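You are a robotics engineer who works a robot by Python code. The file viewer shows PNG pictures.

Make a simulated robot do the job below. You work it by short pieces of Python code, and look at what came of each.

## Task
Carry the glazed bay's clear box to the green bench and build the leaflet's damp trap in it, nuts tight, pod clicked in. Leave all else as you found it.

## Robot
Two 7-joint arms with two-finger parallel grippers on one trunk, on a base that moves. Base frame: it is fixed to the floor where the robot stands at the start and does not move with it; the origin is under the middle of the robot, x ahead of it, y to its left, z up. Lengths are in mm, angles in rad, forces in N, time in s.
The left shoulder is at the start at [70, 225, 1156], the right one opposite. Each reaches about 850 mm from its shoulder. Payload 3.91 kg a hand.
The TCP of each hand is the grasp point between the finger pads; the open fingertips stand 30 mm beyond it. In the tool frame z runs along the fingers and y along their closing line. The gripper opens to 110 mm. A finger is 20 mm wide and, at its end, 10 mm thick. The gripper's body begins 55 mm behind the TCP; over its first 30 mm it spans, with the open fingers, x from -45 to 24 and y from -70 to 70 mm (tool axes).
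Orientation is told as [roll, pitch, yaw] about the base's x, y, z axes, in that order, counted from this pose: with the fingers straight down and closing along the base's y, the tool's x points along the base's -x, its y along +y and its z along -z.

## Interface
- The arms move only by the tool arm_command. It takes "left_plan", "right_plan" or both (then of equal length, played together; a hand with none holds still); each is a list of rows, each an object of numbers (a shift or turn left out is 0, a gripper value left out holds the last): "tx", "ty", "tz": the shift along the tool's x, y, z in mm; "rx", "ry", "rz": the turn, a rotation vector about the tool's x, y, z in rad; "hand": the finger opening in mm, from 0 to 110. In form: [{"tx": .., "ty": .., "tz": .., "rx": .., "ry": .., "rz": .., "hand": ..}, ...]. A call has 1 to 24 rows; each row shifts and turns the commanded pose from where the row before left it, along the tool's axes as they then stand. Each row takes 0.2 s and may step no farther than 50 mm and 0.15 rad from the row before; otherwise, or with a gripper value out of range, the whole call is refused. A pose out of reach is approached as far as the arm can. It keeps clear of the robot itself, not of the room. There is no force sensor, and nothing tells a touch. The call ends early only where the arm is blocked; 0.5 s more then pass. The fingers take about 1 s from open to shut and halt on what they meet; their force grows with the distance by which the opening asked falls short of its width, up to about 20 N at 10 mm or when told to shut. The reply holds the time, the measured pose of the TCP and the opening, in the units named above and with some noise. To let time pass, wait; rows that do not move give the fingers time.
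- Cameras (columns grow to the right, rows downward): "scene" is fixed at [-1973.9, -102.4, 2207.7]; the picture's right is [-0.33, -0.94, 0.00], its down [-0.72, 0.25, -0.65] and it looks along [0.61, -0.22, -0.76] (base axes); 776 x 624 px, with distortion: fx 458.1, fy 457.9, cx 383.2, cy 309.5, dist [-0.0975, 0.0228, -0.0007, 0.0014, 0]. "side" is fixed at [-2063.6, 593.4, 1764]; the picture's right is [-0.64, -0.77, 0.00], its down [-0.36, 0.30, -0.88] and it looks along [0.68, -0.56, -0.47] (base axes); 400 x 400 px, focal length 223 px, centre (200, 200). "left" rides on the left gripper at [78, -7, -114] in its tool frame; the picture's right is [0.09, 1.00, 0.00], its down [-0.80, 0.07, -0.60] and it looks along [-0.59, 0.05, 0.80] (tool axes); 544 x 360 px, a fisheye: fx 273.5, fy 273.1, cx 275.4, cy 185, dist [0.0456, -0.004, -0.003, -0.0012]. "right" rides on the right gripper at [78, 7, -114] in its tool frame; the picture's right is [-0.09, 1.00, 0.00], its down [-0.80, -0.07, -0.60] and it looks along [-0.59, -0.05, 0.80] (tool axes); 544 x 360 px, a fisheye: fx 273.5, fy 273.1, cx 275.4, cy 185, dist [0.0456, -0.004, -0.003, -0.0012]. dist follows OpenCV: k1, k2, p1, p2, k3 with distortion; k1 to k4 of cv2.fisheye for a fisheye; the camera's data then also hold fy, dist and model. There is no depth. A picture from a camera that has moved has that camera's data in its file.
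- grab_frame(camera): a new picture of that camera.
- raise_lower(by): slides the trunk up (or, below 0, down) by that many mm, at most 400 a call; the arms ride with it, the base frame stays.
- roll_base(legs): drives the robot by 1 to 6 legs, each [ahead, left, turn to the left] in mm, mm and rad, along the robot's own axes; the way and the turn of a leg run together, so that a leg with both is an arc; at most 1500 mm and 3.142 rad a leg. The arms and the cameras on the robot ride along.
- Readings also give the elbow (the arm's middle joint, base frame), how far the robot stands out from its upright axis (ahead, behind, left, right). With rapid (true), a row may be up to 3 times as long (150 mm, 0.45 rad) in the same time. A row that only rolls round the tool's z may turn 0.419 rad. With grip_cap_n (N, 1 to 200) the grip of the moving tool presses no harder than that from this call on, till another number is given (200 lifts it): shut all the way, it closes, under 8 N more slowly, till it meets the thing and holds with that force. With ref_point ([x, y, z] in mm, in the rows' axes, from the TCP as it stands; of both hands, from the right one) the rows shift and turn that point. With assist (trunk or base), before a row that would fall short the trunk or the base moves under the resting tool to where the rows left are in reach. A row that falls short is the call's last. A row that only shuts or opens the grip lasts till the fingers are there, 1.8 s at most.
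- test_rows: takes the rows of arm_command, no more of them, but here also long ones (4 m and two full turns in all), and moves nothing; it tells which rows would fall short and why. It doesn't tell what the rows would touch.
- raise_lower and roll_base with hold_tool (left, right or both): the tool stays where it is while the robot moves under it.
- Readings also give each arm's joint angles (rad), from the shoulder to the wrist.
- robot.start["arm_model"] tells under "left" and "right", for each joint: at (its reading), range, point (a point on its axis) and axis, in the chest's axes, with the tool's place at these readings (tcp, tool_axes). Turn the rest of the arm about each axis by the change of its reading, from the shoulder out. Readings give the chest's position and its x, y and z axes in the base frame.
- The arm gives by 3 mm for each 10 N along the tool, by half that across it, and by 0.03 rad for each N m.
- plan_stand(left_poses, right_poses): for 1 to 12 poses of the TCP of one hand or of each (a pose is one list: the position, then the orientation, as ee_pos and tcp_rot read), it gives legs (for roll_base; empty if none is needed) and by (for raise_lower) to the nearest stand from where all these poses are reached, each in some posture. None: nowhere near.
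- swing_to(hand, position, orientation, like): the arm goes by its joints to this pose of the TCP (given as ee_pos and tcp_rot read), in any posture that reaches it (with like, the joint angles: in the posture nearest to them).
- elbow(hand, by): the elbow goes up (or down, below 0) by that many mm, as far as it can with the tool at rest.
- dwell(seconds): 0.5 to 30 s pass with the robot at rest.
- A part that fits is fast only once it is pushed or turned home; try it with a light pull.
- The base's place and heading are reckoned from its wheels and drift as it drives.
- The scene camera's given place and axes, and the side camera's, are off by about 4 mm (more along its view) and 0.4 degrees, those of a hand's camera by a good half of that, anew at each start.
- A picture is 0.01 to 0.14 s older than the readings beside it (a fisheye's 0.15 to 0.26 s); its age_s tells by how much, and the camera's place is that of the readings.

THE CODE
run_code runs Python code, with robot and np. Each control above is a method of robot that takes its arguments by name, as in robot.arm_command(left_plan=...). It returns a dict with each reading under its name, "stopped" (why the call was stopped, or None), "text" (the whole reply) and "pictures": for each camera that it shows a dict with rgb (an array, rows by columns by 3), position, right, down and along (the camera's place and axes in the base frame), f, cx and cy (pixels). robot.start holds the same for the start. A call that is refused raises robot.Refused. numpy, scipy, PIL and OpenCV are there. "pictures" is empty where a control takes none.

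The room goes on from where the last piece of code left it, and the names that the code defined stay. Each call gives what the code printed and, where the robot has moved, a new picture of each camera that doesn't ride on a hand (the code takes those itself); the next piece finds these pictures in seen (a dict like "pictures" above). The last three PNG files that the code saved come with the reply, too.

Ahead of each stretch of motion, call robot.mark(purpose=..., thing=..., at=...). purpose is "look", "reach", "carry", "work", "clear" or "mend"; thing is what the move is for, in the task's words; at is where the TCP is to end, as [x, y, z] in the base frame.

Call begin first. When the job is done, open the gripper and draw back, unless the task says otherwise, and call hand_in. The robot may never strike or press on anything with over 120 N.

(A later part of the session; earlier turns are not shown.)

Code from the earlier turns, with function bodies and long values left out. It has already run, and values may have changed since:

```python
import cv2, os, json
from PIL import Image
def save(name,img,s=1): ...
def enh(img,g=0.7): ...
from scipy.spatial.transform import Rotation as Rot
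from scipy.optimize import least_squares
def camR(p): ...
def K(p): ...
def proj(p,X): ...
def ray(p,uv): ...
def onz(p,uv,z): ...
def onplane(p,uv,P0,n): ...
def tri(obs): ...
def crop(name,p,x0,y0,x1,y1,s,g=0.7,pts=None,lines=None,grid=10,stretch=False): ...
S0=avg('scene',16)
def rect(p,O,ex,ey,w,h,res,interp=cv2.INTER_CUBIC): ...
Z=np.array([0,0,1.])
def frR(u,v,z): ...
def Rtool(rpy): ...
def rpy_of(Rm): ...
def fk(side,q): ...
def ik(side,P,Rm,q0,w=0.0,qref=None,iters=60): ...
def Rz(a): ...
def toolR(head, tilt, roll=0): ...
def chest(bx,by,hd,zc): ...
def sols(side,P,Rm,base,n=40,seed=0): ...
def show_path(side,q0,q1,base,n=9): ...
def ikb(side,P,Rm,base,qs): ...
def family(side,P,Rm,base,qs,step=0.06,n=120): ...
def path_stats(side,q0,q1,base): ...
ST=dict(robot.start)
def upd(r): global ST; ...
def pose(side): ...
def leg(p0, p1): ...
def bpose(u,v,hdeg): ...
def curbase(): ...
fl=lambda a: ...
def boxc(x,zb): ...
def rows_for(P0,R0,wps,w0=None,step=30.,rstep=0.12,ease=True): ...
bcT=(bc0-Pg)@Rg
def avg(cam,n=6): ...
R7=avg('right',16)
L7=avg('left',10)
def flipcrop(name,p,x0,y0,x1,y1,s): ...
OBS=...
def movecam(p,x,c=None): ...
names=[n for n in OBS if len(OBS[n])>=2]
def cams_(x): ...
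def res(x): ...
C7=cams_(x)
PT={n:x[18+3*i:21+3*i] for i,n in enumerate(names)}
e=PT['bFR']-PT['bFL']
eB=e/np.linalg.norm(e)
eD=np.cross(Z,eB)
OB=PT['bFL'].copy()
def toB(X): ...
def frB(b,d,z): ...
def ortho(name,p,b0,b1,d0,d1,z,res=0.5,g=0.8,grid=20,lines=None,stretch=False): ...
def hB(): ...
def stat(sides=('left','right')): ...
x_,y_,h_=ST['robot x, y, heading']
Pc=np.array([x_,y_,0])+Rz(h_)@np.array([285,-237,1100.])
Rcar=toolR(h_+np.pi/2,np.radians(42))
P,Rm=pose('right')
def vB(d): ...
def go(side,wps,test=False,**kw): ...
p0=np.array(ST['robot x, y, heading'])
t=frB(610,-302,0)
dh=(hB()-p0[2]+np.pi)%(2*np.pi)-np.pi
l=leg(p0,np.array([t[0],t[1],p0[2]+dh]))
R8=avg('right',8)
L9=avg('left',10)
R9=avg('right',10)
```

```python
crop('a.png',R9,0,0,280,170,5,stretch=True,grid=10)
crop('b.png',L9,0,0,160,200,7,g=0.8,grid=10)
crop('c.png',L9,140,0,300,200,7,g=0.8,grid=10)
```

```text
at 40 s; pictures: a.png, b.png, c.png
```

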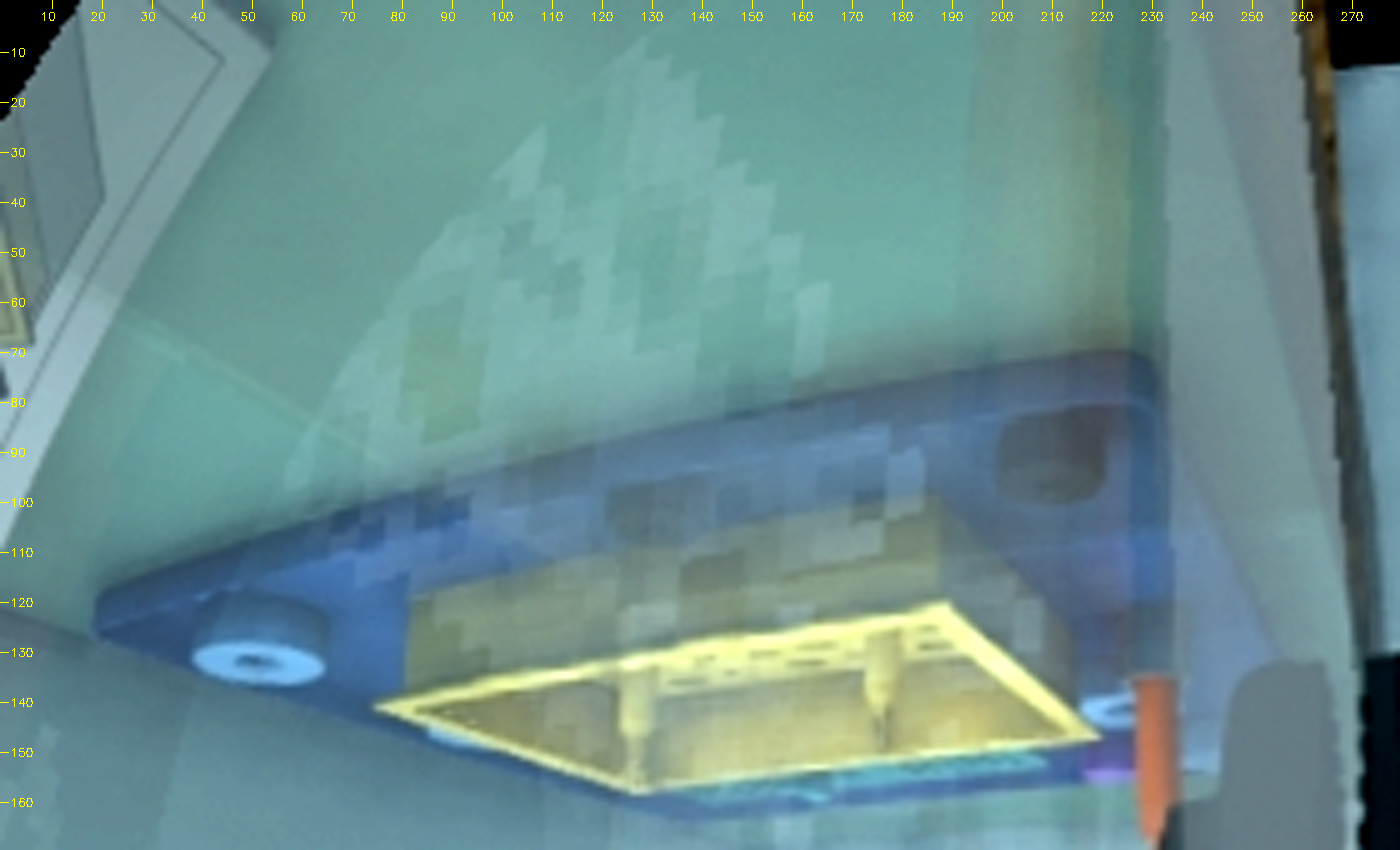

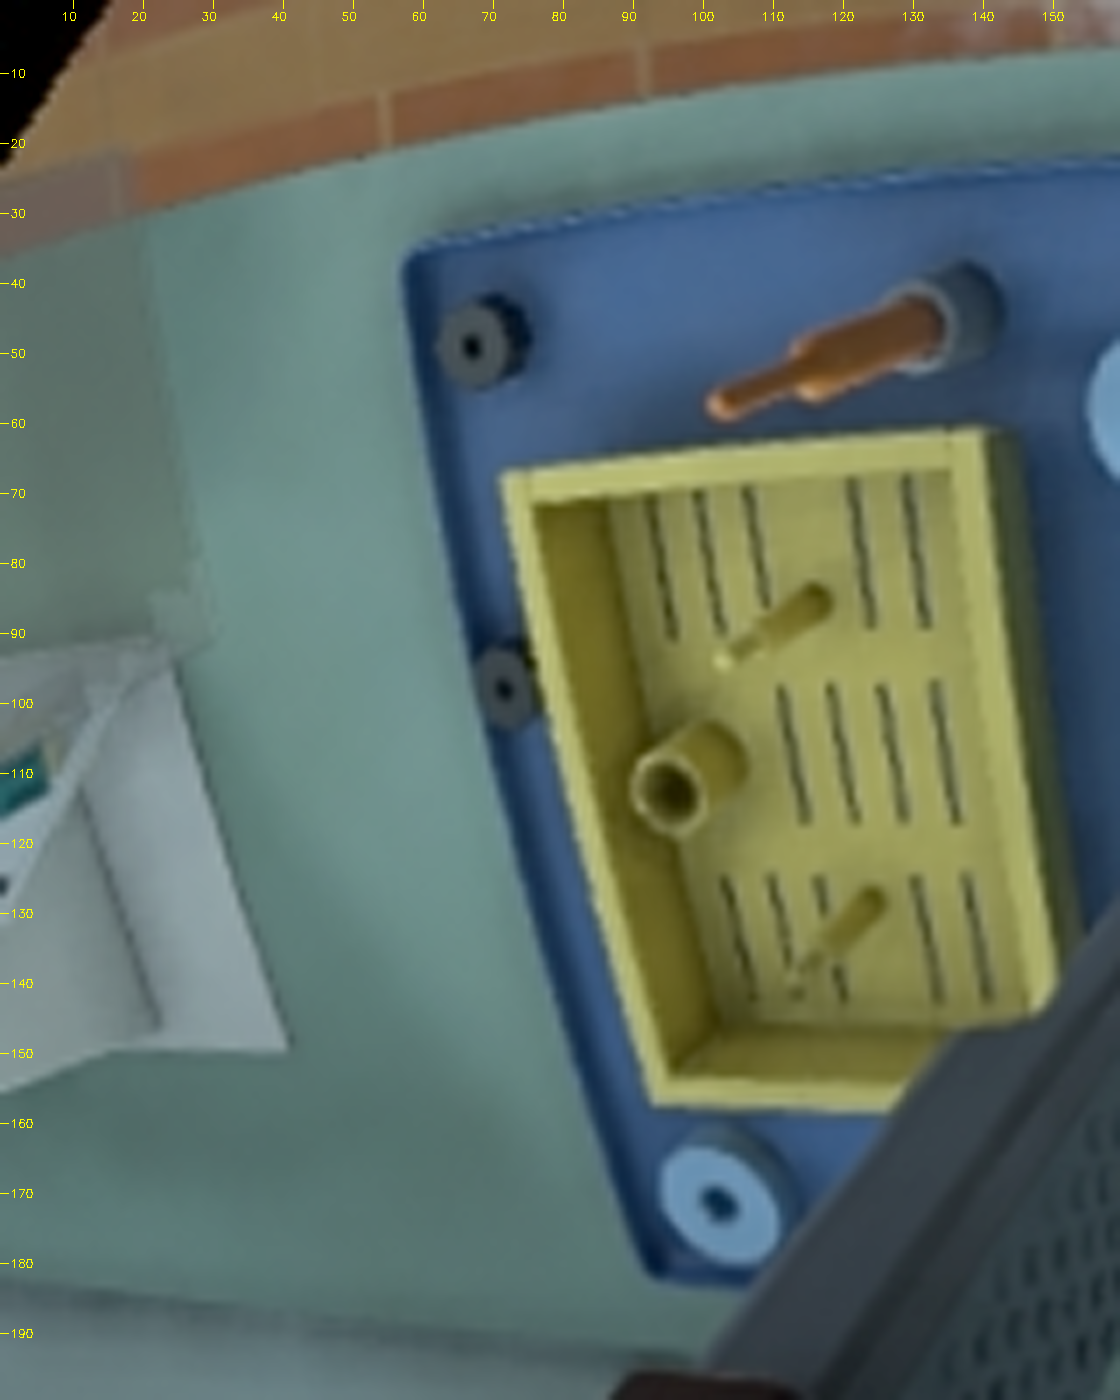

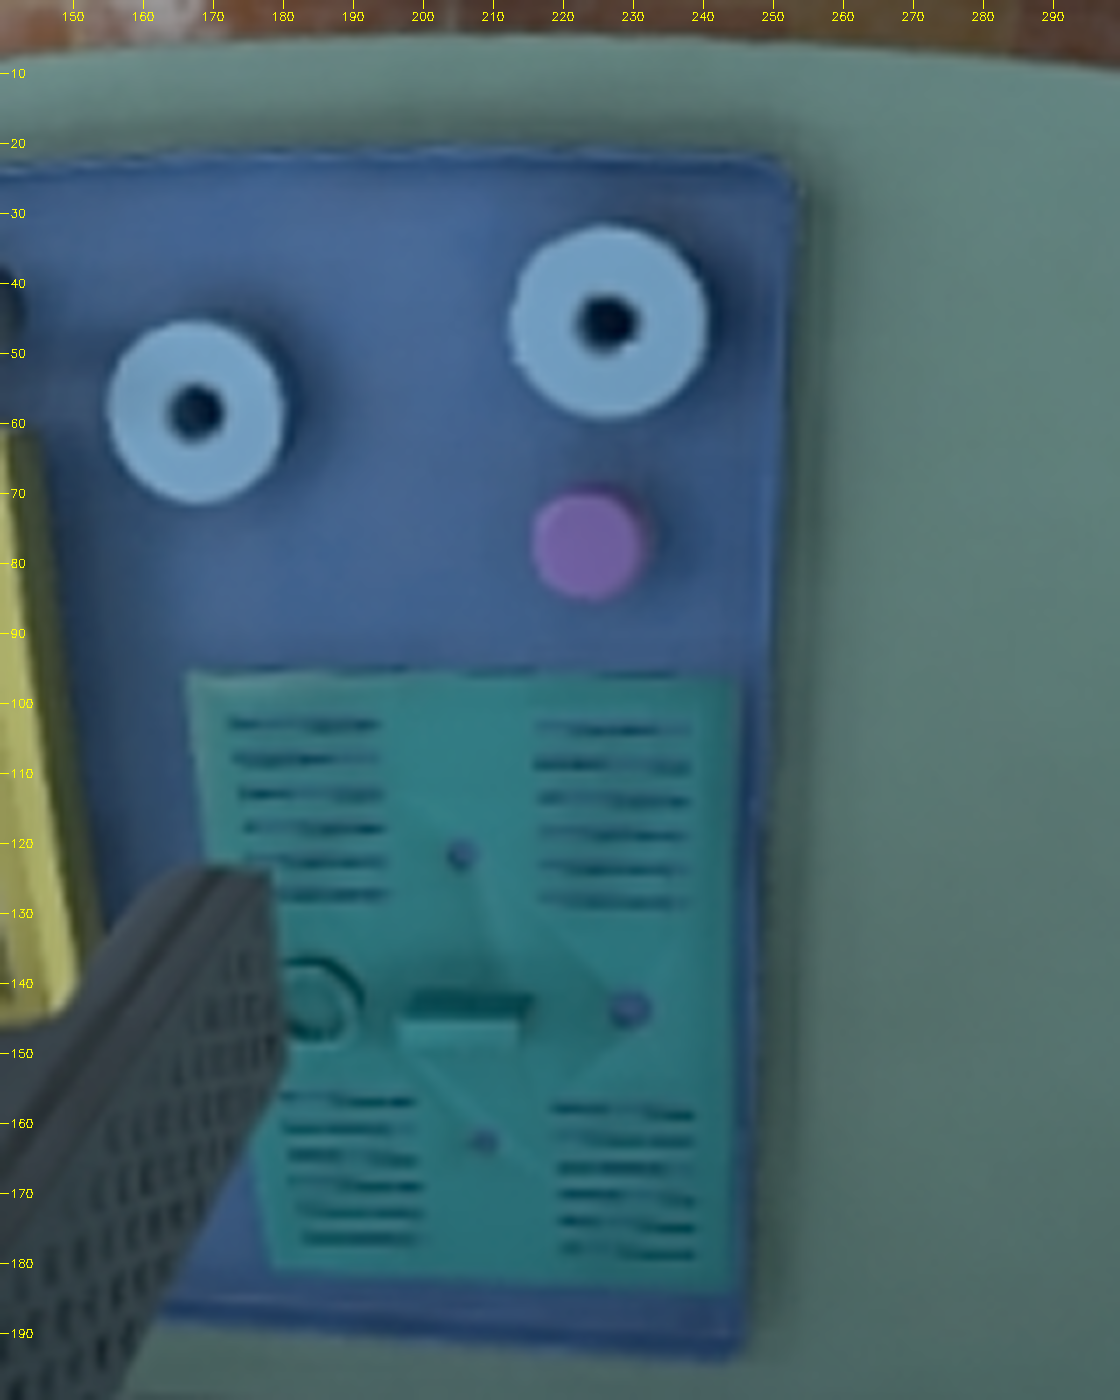

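```python
from scipy.sparse import lil_matrix
import time
def nomcam(side):
    p=robot.start['pictures'][side]; P=np.array(robot.start[side+'_ee_pos']); Rm=Rtool(robot.start[side+'_tcp_rot'])
    return Rm.T@(p['position']-P), camR(p)@Rm   # position in tool, rows = camera axes in tool
NOM={s:nomcam(s) for s in('left','right')}; print(NOM)
def toolpose(p,side):
    Rm=camR(p).T@NOM[side][1]; return p['position']-Rm@NOM[side][0],Rm
VW={'R7':dict(p=R7,h='right',st=1),'L7':dict(p=L7,h='left',st=1),'R9':dict(p=R9,h='right',st=0),'L9':dict(p=L9,h='left',st=0),'S':dict(p=C7['S'],h=None,st=0)}
OB_={n:{ {'R':'R7','L':'L7','S':'S'}[k]:uv for k,uv in o.items()} for n,o in OBS.items()}
def addobs(v,d):
    for n,uv in d.items(): OB_.setdefault(n,{})[v]=tuple(uv)
addobs('L9',dict(tab1=(226.2,45.5),tab2=(167.5,58.5),tab4=(102,171.5),nut1=(67.1,49),nut2=(71.6,98),pod=(223.2,77.5),floattip=(102.3,57.5),postN=(102.7,94.2),postF=(113,141.3),rimNR=(70.7,67),rimNL=(140.3,60.5),rimFR=(92.7,157.5),lidNL=(245.7,96.3),bFL=(360,21.7),lBL=(22,90.5),holeN=(205.5,121.8),holeF=(208.6,162.8),holeFl=(229.6,143.6),lidFL=(245,184.3),lidFR=(178.3,181)))
addobs('S',dict(holeN=(624.7,317.4),holeF=(651.7,326.8),holeFl=(639,312.7),lidFL=(669,317.7),lidFR=(666,348.2)))
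addobs('R9',dict(tab4=(51,131.7),rimNR=(189.3,120),rimNL=(220.3,147.3),rimFR=(74,140.8),rimFL=(126.5,158.7),lBL=(54.2,10.7),baskbotNR=(188,98.3),baskbotFR=(81.5,119)))
OB_.pop('lTL')
MOUNT={'left':np.zeros(6),'right':np.zeros(6)}
def applycam(p,side,m,n=np.zeros(6),stn=None):
    # m: mount error (tool axes), n: reading error (base axes, about the TCP)
    P,Rm=toolpose(p,side); P=P+n[:3]; Rm=Rot.from_rotvec(n[3:]).as_matrix()@Rm
    pos=P+Rm@(NOM[side][0]+m[:3]); ax=(Rm@Rot.from_rotvec(m[3:]).as_matrix()@NOM[side][1].T).T
    q=dict(p); q['position']=pos; q['right'],q['down'],q['along']=ax; q['P']=P; q['R']=Rm
    if stn is not None: q=movecam(q,np.r_[stn[0],stn[1],0,0,0,stn[2]],c=frB(600,200,0))
    return q
CAM={}; SIGP=0.7; SIGR=0.002
def BA(verbose=True,extra=None,sig=0.5):
    vs=list(VW); ns=[n for n in OB_ if sum(v in VW for v in OB_[n])>=2]; nst=max(v['st'] for v in VW.values())
    o1=12; o2=o1+3*nst; o3=o2+6*len(vs)
    def unpack(x):
        M={'left':x[0:6],'right':x[6:12]}; C={}
        for i,v in enumerate(vs):
            w=VW[v]; n=x[o2+6*i:o2+6*i+6]
            C[v]=movecam(w['p'],n) if w['h'] is None else applycam(w['p'],w['h'],M[w['h']],n,x[o1+3*(w['st']-1):o1+3*w['st']] if w['st'] else None)
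        return M,C,x[o3:].reshape(-1,3)
    idx={v:[i for i,n in enumerate(ns) if v in OB_[n]] for v in vs}; uv={v:np.array([OB_[ns[i]][v][:2] for i in idx[v]]) for v in vs}
    sg={v:np.array([OB_[ns[i]][v][2] if len(OB_[ns[i]][v])>2 else sig for i in idx[v]]) for v in vs}
    pri=np.r_[([2.0]*3+[0.004]*3)*2,[30,30,0.05]*nst,np.concatenate([[30,30,10,.01,.01,.03] if VW[v]['h'] is None else [SIGP]*3+[SIGR]*3 for v in vs])]
    def res(x):
        M,C,X=unpack(x); o=[((proj(C[v],X[idx[v]])-uv[v])/sg[v][:,None]).ravel() for v in vs if idx[v]]
        o.append(x[:o3]/pri)
        if extra: o.append(extra(M,C,dict(zip(ns,X))))
        return np.concatenate(o)
    X0=[]
    for n in ns:
        X0.append(PT[n] if n in PT else tri([(CAM.get(v,VW[v]['p']),OB_[n][v][:2]) for v in OB_[n] if v in VW])[0])
    x0=np.r_[MOUNT['left'],MOUNT['right'],np.zeros(o3-12),np.ravel(X0)]
    r=least_squares(res,x0,x_scale=np.r_[pri,np.ones(3*len(ns))],loss='soft_l1',f_scale=1.5,max_nfev=30)
    M,C,X=unpack(r.x); MOUNT.update({k:v.copy() for k,v in M.items()}); CAM.update(C); PT.update(dict(zip(ns,X)))
    cov=np.linalg.inv(r.jac.T@r.jac); sd=np.sqrt(np.diag(cov))
    for j,s in enumerate(('left','right')): print(s,M[s][:3].round(2),np.degrees(M[s][3:]).round(2),'sd',sd[6*j:6*j+3].round(2),np.degrees(sd[6*j+3:6*j+6]).round(2))
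    for k in range(nst): print('stance',k+1,r.x[o1+3*k:o1+3*k+2],np.degrees(r.x[o1+3*k+2]))
    if verbose:
        for i,n in enumerate(ns):
            if verbose is True or n in verbose:
                print(n,toB(PT[n]).round(1),'sd',sd[o3+3*i:o3+3*i+3].round(1),' '.join('%s(%.1f,%.1f)'%(v,*(proj(C[v],PT[n])[0]-OB_[n][v][:2])) for v in OB_[n] if v in VW))
    return r
r=BA()
```

```text
{'left': (array([  77.35,   -6.35, -115.35]), array([[ 0.09,  1.  , -0.  ],
       [-0.8 ,  0.07, -0.6 ],
       [-0.59,  0.05,  0.8 ]])), 'right': (array([  78.33,    7.47, -114.26]), array([[-0.09,  1.  , -0.  ],
       [-0.8 , -0.07, -0.6 ],
       [-0.59, -0.05,  0.8 ]]))}
left [-1.34 -0.28  0.42] [-0.07 -0.18 -0.08] sd [1.98 1.94 1.83] [0.16 0.18 0.15]
right [-1.95  0.47  1.6 ] [-0.29 -0.06 -0.12] sd [2.06 1.58 1.86] [0.19 0.16 0.16]
stance 1 [-4.06  0.4 ] -0.13146877439308438
tab1 [259.   80.5 823.3] sd [2.3 2.6 2.9] R7(0.6,-0.2) L7(-0.2,0.0) S(0.2,0.1) L9(0.0,0.2)
tab2 [380.9 108.7 823.2] sd [2.1 2.5 2.7] R7(-0.0,0.1) L7(0.2,-0.0) S(-0.1,0.1) L9(-0.1,0.0)
tab3 [478.6 396.2 825.5] sd [2.7 4.5 3.9] R7(0.4,0.3) S(-0.1,0.8)
tab4 [609.1 406.5 823.4] sd [2.4 2.7 2.9] R7(-0.0,-0.2) S(0.0,0.1) L9(-0.1,0.2) R9(0.1,0.1)
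nut1 [632.4  72.6 824.9] sd [1.9 2.4 2.7] R7(0.2,-0.2) S(-0.0,-0.0) L9(-0.1,0.3)
nut2 [645.7 192.6 825. ] sd [2.1 2.4 2.8] R7(0.2,-0.2) S(0.1,0.0) L9(-0.2,0.2)
pod [262.6 145.2 826.3] sd [2.3 2.6 3. ] R7(-0.1,0.2) S(-0.2,0.2) L9(0.1,-0.1)
floattip [457.5  78.8 942.6] sd [1.9 2.3 2.4] R7(0.1,-0.0) S(-0.2,0.1) L9(-0.0,0.2)
postN [519.8 171.  867.5] sd [2.  2.4 2.6] R7(-0.2,-0.0) S(0.1,-0.2) L9(0.0,-0.1)
postF [516.2 283.1 868.2] sd [2.3 2.5 2.8] R7(-0.5,0.2) S(0.4,-0.3) L9(0.1,-0.6)
rimNR [609.1 110.5 848.6] sd [1.9 2.4 2.5] R7(-0.4,-0.4) S(0.1,0.0) L9(0.2,0.0) R9(0.2,0.4)
rimNL [430.2 107.  849.2] sd [2.  2.4 2.6] R7(-0.0,0.0) S(-0.0,-0.1) L9(-0.1,0.3) R9(0.3,-0.2)
rimFR [604.9 344.1 849.2] sd [2.2 2.5 2.8] R7(0.5,0.2) S(0.1,0.1) L9(-0.0,-0.3) R9(-0.3,-0.1)
rimFL [425.3 341.8 849.9] sd [2.4 4.2 3.2] R7(-0.3,0.2) S(-0.1,-0.5) R9(0.0,-0.3)
baskbotNR [598.4 117.9 806.5] sd [2.  3.2 3. ] R7(-0.1,-0.1) S(-0.2,-0.7) R9(-0.2,-0.0)
baskbotFR [598.6 334.5 807.9] sd [2.2 3.6 3.2] R7(-0.2,-0.1) S(0.1,0.0) R9(0.1,0.1)
lidNL [216.9 190.2 806. ] sd [2.5 2.8 3.1] R7(0.4,-0.0) S(-0.1,0.3) L9(-0.0,0.2)
bFL [ -0.    3.3 795.7] sd [3.  3.2 3.5] R7(-0.7,0.3) L7(0.5,-0.0) S(-0.3,0.1) L9(-0.1,-0.2)
bFR [1297.3    6.   797.4] sd [3.6 2.8 4.7] L7(-0.2,-0.4) S(0.3,0.0)
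lBR [1261.1  170.6  808.5] sd [3.5 2.5 3.8] R7(-0.1,0.1) L7(0.6,0.3) S(-0.3,-0.0)
lTR [1260.8  322.4 1066.2] sd [3.9 2.8 3.2] R7(0.3,-0.1) L7(-0.6,0.1) S(-0.1,0.2)
lBL [843.6 166.3 805.4] sd [1.9 2.3 2.9] R7(-0.2,0.0) S(0.2,-0.1) L9(0.1,-0.3) R9(0.0,0.0)
holeN [305.3 254.6 810.2] sd [2.6 2.8 3.5] L9(0.0,0.1) S(-0.1,0.0)
holeF [302.2 364.8 808.9] sd [2.8 3.  3.6] L9(-0.0,-0.1) S(0.2,-0.0)
holeFl [249.5 306.7 809.6] sd [2.7 3.  3.7] L9(-0.0,-0.1) S(0.1,-0.0)
lidFL [210.  428.1 802. ] sd [3.  3.4 3.8] L9(0.0,0.0) S(-0.0,0.0)
lidFR [388.1 429.1 808.5] sd [2.8 3.  3.5] L9(0.0,0.0) S(-0.0,0.0)
at 40 s; pictures: none, as the robot has not moved
```

```python
for s,p in(('left',L9),('right',R9)):
    P,Rm=pose(s); print(s,Rm.T@(p['position']-P),(camR(p)@Rm).round(4).tolist())
Rpl=toolR(hB()+np.pi/2,np.radians(42))
robot.mark(purpose='carry',thing='clear box',at=fl(frB(847,-6,892)))
go('right',[(frB(847,-7,925),Rpl,None,20),(frB(847,-6,903),Rpl,None,8),(frB(847,-6,895),Rpl,None,4)]); stat(['right'])
R10=avg('right',8); L10=avg('left',8); S10=avg('scene',8)
P,Rm=pose('right')
crop('a.png',R10,0,0,544,360,2.4,stretch=True,grid=50,pts=bcT@Rm.T+P)
crop('b.png',S10,480,350,620,480,8,stretch=True,grid=10)
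```

```text
left [  77.54   -7.75 -114.32] [[0.0883, 0.9961, 0.001], [-0.801, 0.0716, -0.5944], [-0.5922, 0.0517, 0.8042]]
right [  78.23    7.   -114.21] [[-0.0905, 0.9959, 0.0014], [-0.8002, -0.0719, -0.5954], [-0.5928, -0.055, 0.8034]]
right 8 rows; err [ 0.5  1.5 -0.3] [ 0.19 -0.21  0.09]
t 41.9 base [ 613.88 -304.98] 0.4 chest z 1246.6
right tcp [847.5  -4.5 894.7] rpy [ -0.3 -47.8  90.3] w 3.1 elb [1129. -262. 1178.] q [-0.72  1.31  0.26  2.1  -0.98  0.39  0.34]
at 42 s; pictures: scene, side, a.png, b.png
```

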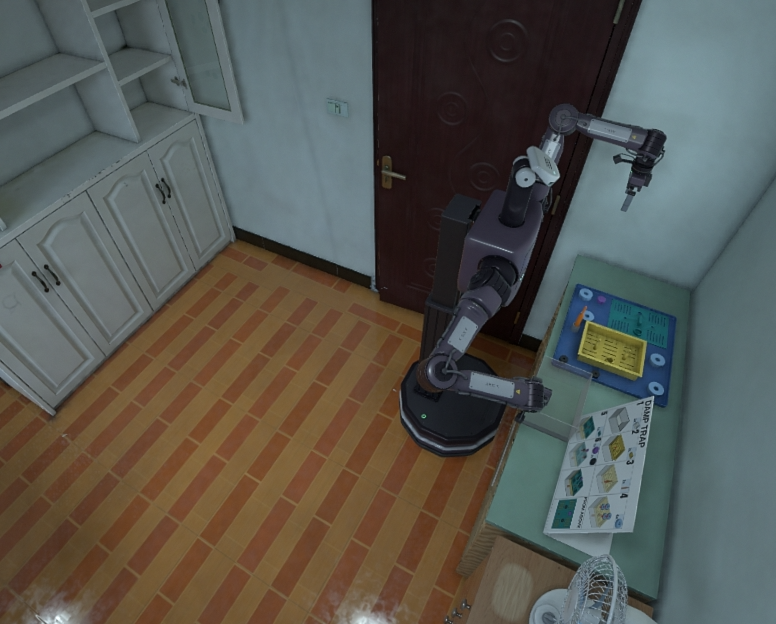

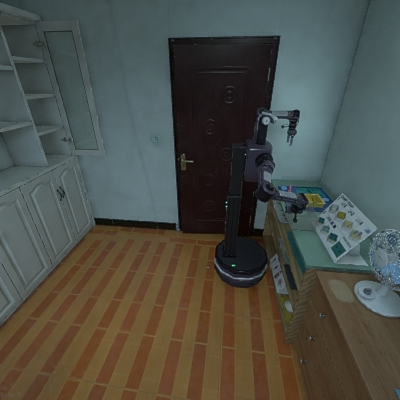

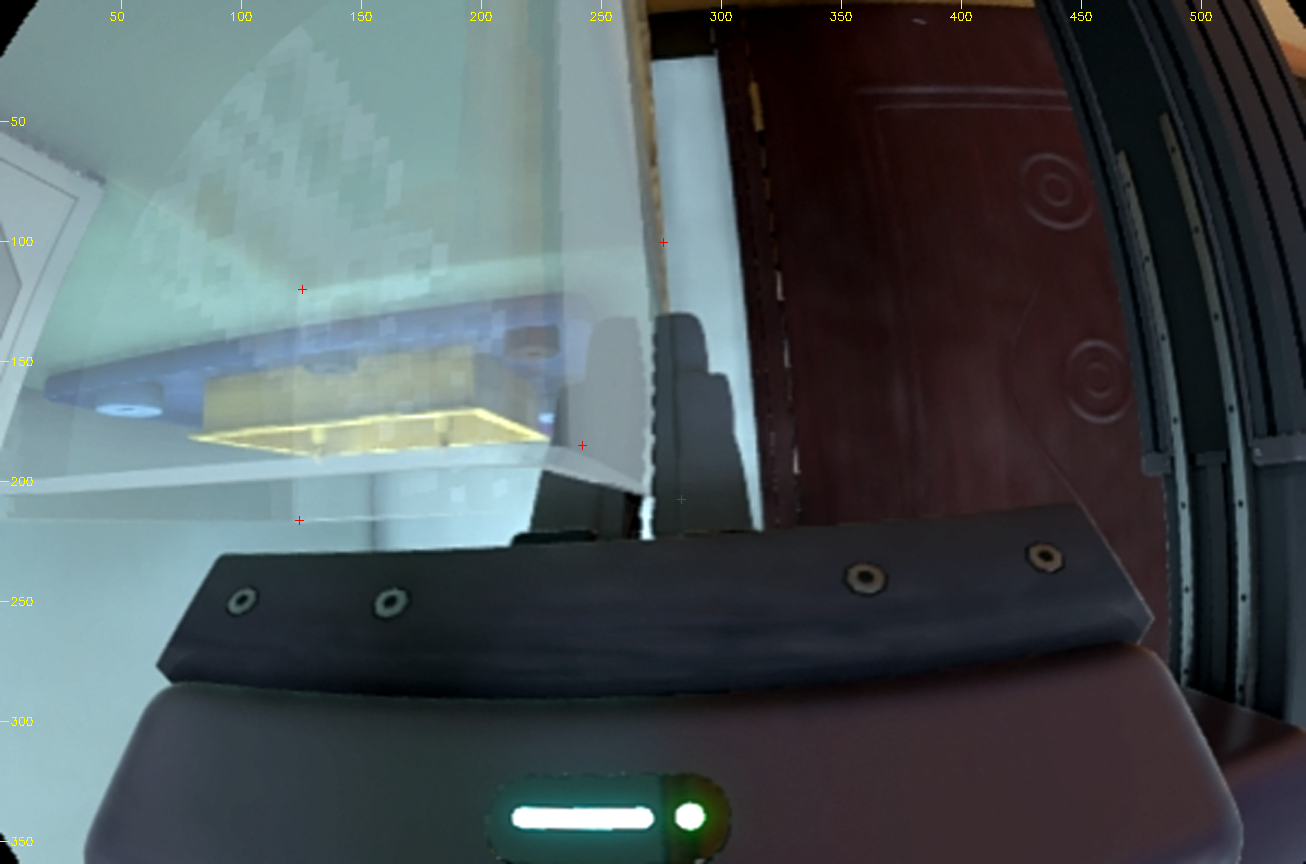

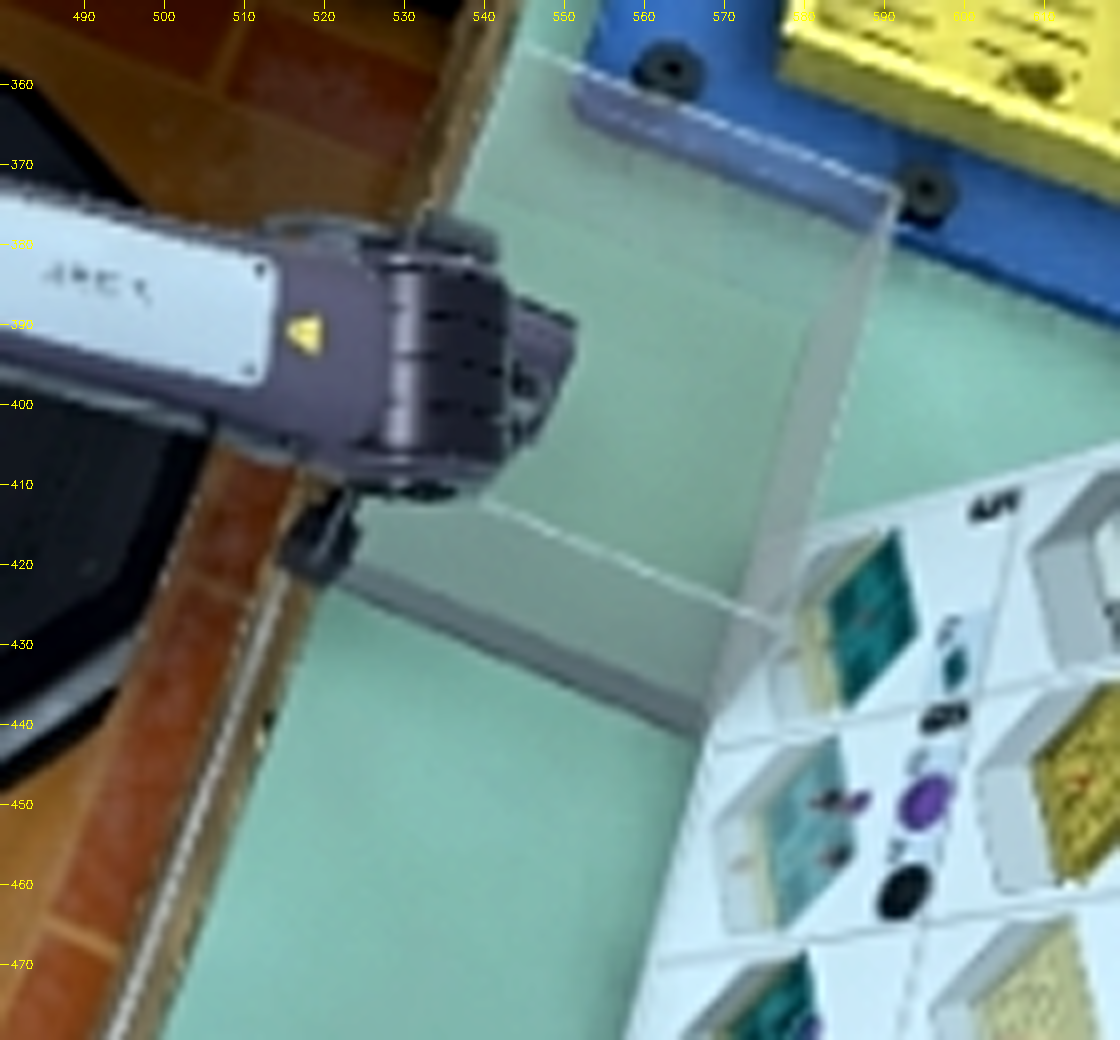

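```python
for s,p in(('left',L10),('right',R10)):
    P,Rm=pose(s); print(s,Rm.T@(p['position']-P),(camR(p)@Rm).round(4).tolist())
P,Rm=pose('right'); bw=bcT@Rm.T+P; print(toB(bw).round(1))
c10=applycam(R10,'right',MOUNT['right'])
crop('a.png',c10,0,30,150,140,9,stretch=True,grid=10,pts=np.r_[bw,[PT['lBL']]])
print(proj(c10,PT['lBL']))
def shift(A,B,x0,y0,x1,y1):
    a=cv2.cvtColor(A['rgb'][y0:y1,x0:x1],cv2.COLOR_RGB2GRAY).astype(np.float32); b=cv2.cvtColor(B['rgb'][y0:y1,x0:x1],cv2.COLOR_RGB2GRAY).astype(np.float32)
    W=np.eye(2,3,dtype=np.float32); cc,W=cv2.findTransformECC(a,b,W,cv2.MOTION_TRANSLATION); return round(cc,3),W[:,2]
print('leaflet',shift(S0,S10,585,440,640,530),'tray',shift(S0,S10,600,300,670,380))
```

```text
left [  78.87   -6.52 -114.32] [[0.0876, 0.9962, -0.0001], [-0.8022, 0.0705, -0.5928], [-0.5906, 0.052, 0.8053]]
right [  77.85    6.91 -114.72] [[-0.0871, 0.9962, -0.0022], [-0.8005, -0.0713, -0.5951], [-0.593, -0.05, 0.8036]]
[[948.3 166.6 802.8]
 [948.2 166.1 910.8]
 [948.3  -4.4 802.1]
 [948.2  -4.9 910.1]
 [725.3 166.6 802.6]
 [725.2 166.1 910.6]
 [725.3  -4.4 801.9]
 [725.2  -4.9 909.9]]
[[46.04 78.41]]
leaflet (0.976, array([0.23, 0.17], dtype=float32)) tray (0.996, array([ 0.06, -0.09], dtype=float32))
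at 42 s; pictures: a.png
```

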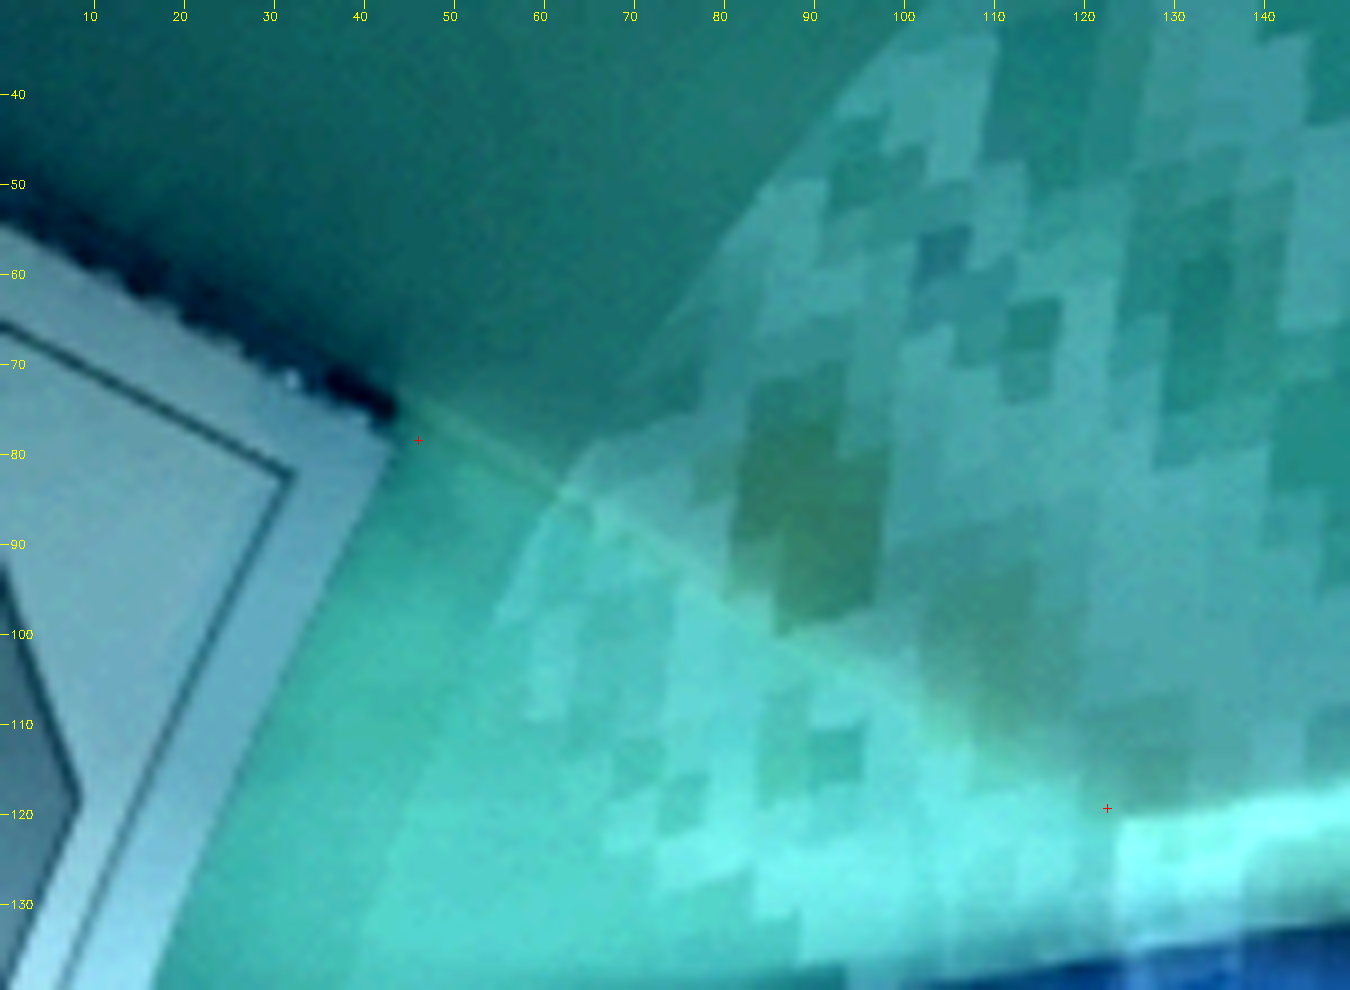

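```python
NOM['left']=(np.array([78.,-6.9,-114.4]),camR(dict(right=[0.0878,0.9961,0.0003],down=[-0.8016,0.0709,-0.5936],along=[-0.5913,0.0521,0.8048])))
NOM['right']=(np.array([78.,7.0,-114.4]),camR(dict(right=[-0.0878,0.9961,-0.0003],down=[-0.8012,-0.0709,-0.5942],along=[-0.5919,-0.0521,0.8043])))
go('right',[(frB(847,-6.5,891),Rpl,None,2.5)]); stat(['right'])
R11=avg('right',4)
print('box in hand',shift(R10,R11,0,185,225,222))
robot.mark(purpose='clear',thing='clear box',at=fl(frB(847,-6.5,891)))
r=upd(robot.arm_command(right_plan=[{'hand':30}])); stat(['right'])
R12=avg('right',8)
print('box after release',shift(R11,R12,0,185,180,222))
crop('a.png',R12,0,0,544,360,2.4,stretch=True,grid=50)
```

```text
right 2 rows; err [0.6 1.4 3.6] [ 0.42 -0.04 -0.05]
t 42.7 base [ 613.94 -304.9 ] 0.4 chest z 1247.3
right tcp [847.6  -5.1 894.6] rpy [ -0.6 -48.   90.4] w 3.1 elb [1129. -267. 1179.] q [-0.73  1.31  0.27  2.1  -0.98  0.38  0.33]
box in hand (0.841, array([0.05, 1.47], dtype=float32))
t 43.4 base [ 613.88 -304.98] 0.4 chest z 1246.0
right tcp [845.3  -6.3 891.1] rpy [  0.2 -47.8  89.7] w 29.8 elb [1130. -263. 1181.] q [-0.71  1.32  0.24  2.1  -0.96  0.38  0.34]
box after release (0.532, array([-1.23, -5.99], dtype=float32))
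at 43 s; pictures: scene, side, a.png
```

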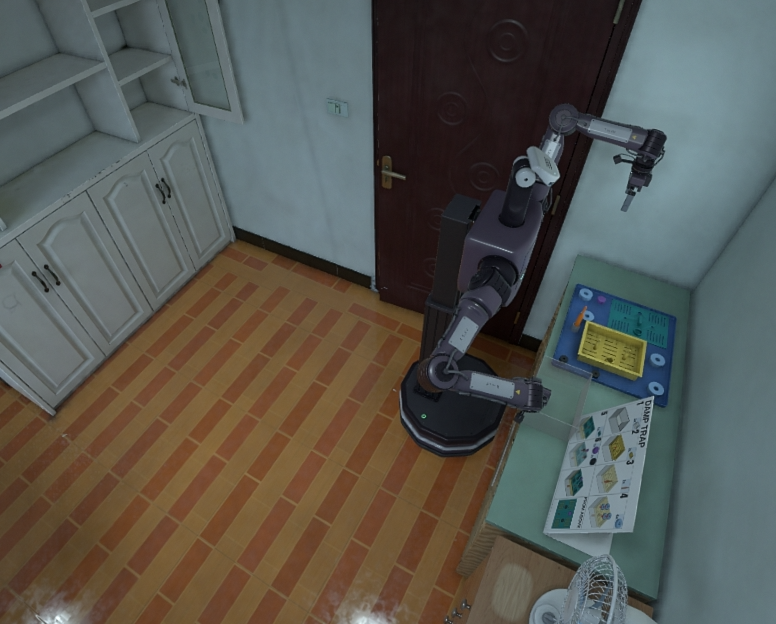

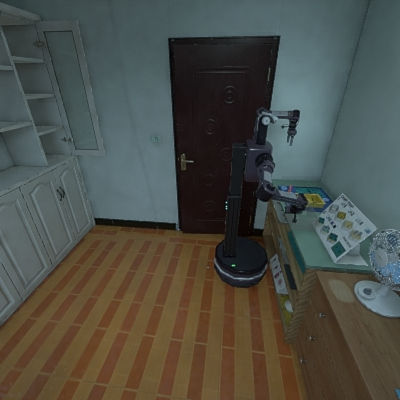

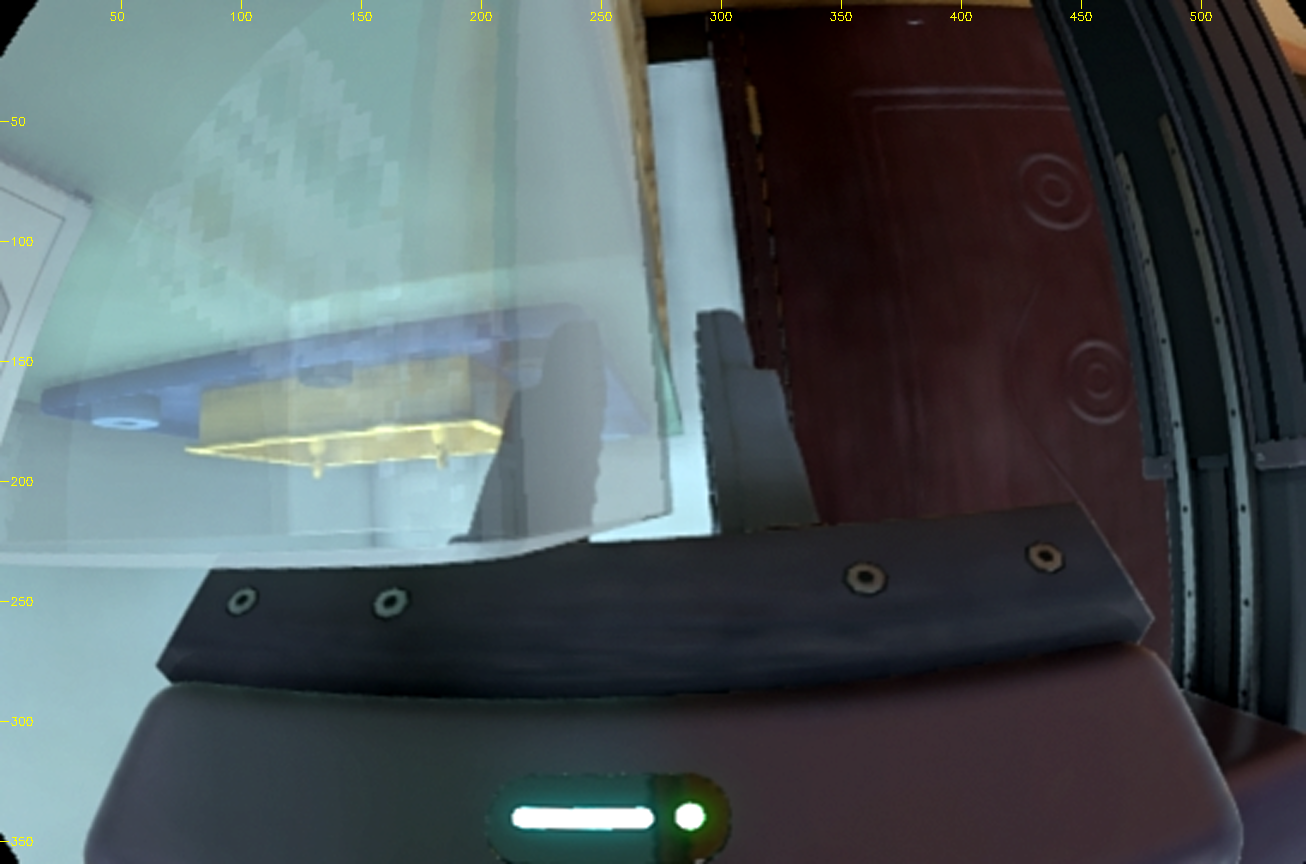

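```python
CMD={}
def meas(side,p=None):
    P,Rm=pose(side)
    if p is None: p=robot.grab_frame(camera=side)['pictures'][side]
    P2,R2_=toolpose(p,side); return (P+P2)/2, Rot.from_matrix([Rm,R2_]).mean().as_matrix()
CMD['right']=meas('right',R12); CMD['left']=meas('left'); HAND={'right':30.,'left':110.}
def compose(P,Rm,rows):
    for r in rows:
        P=P+Rm@np.array([r.get('tx',0),r.get('ty',0),r.get('tz',0)]); Rm=Rm@Rot.from_rotvec([r.get('rx',0),r.get('ry',0),r.get('rz',0)]).as_matrix()
    return P,Rm
def send(plans,blend=0.0,**extra):
    n=max(len(v) for v in plans.values()); plans={s:v+[{'tx':0.}]*(n-len(v)) for s,v in plans.items()}
    for i in range(0,n,24):
        r=upd(robot.arm_command(**{s+'_plan':v[i:i+24] for s,v in plans.items()},**extra))
        for s,v in plans.items():
            CMD[s]=compose(*CMD[s],v[i:i+24])
            for row in v[i:i+24]:
                if 'hand' in row: HAND[s]=row['hand']
        if r['stopped']:
            print(r['text'])
            for s in plans: CMD[s]=pose(s)
            break
    for s in plans:
        P,Rm=meas(s); dP=P-CMD[s][0]; dR=Rot.from_matrix(Rm@CMD[s][1].T).as_rotvec()
        print(s,n,'rows; at',toB(P).round(1),'err',vB(dP).round(1),np.degrees(vB(dR)).round(2),'w',ST[s+'_width'])
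        if blend: CMD[s]=(CMD[s][0]+blend*dP,Rot.from_rotvec(blend*dR).as_matrix()@CMD[s][1])
    return r
def plan(side,wps,**kw): return rows_for(*CMD[side],wps,w0=HAND[side],**kw)
def go(side,wps,test=False,blend=0.0,**kw):
    extra={k:kw.pop(k) for k in list(kw) if k in('grip_cap_n','assist','rapid')}
    rows=plan(side,wps,**kw)
    if test: print(len(rows),robot.test_rows(**{side+'_plan':rows[:24]})['text']); return
    return send({side:rows},blend=blend,**extra)
def TR(yaw,tilt=90): return toolR(hB()+np.radians(yaw),np.radians(tilt))
def snap(name,side,n=8):
    p=avg(side,n); P,Rm=meas(side,p); q=dict(p); q['position']=P+Rm@NOM[side][0]; q['right'],q['down'],q['along']=(Rm@NOM[side][1].T).T
    q['w']=ST[side+'_width']; PICS[name]=dict(p=q,h=side,st=0); CAM[name]=applycam(q,side,MOUNT[side]); return CAM[name]
PICS={}
robot.mark(purpose='clear',thing='clear box',at=fl(frB(885,25,1000)))
go('right',[(frB(868,-6,935),None,None,18),(frB(885,25,1000),TR(90,75),None,22)],blend=0.3); stat(['right'])
c=snap('R13','right'); cl=snap('L13','left')
crop('a.png',c,0,0,544,360,2.4,stretch=True,grid=50,pts=np.r_[bw,list(PT.values())])
```

```text
right 8 rows; at [888.9  25.2 997.2] err [ 3.9  0.2 -2.8] [0.11 0.27 0.08] w 29.8
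t 46.2 base [ 613.8  -304.92] 0.4 chest z 1246.1
right tcp [888.   25.4 997.4] rpy [  0.  -15.2  90.1] w 29.8 elb [1137. -205. 1257.] q [-0.66  1.61  0.68  2.33 -1.37  0.22  0.81]
at 46 s; pictures: scene, side, a.png
```

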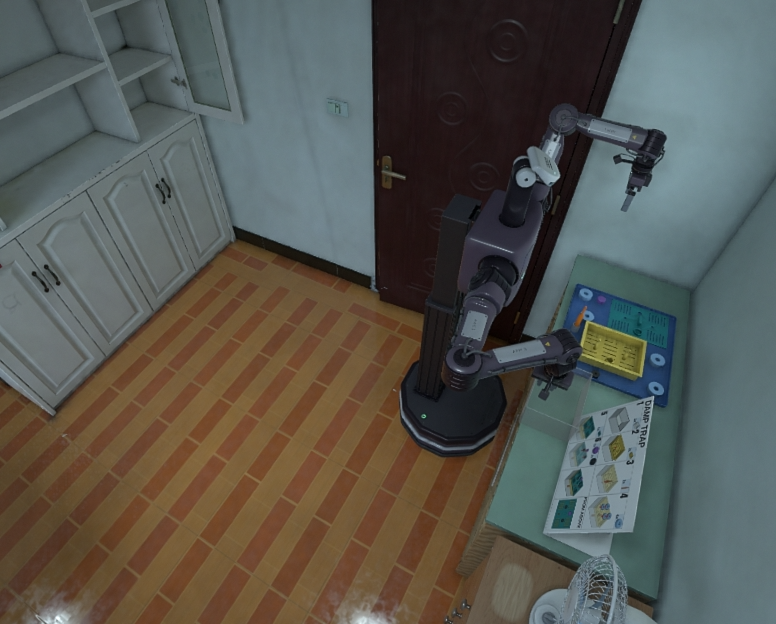

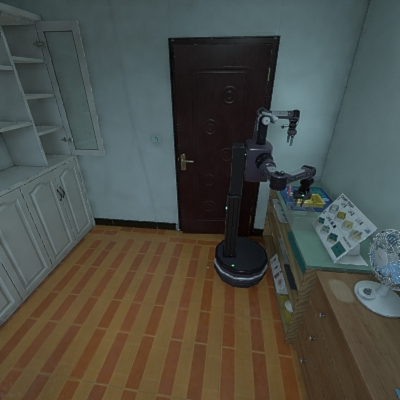

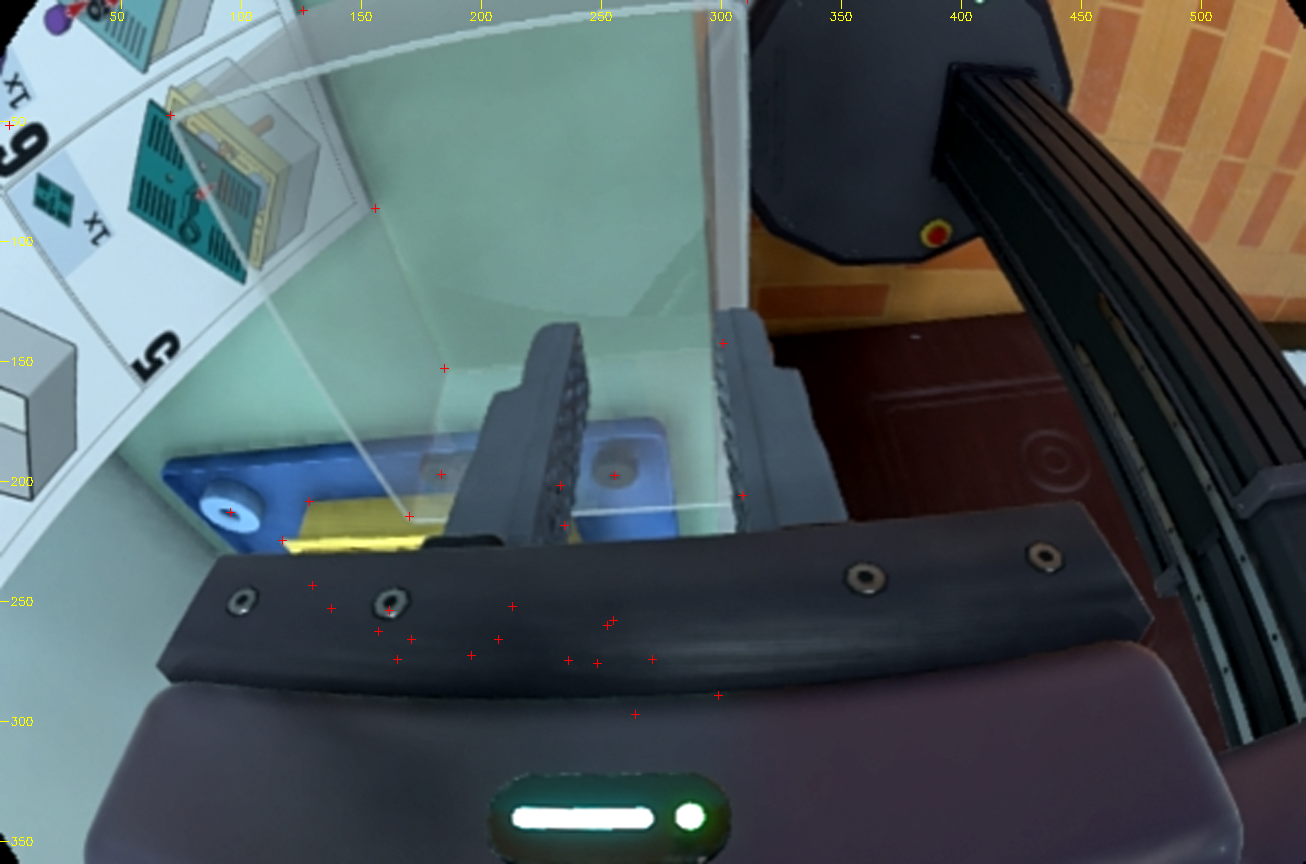

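```python
CMD['right']=meas('right')
ortho('a.png',CAM['R13'],710,965,-25,185,910,res=0.2,stretch=True,grid=10)
ortho('b.png',CAM['L13'],710,965,-25,185,910,res=0.3,stretch=True,grid=10)
S13=avg('scene',8)
crop('c.png',CAM['R13'],0,0,320,235,4.4,stretch=True,grid=10)
```

```text
at 46 s; pictures: a.png, b.png, c.png
```

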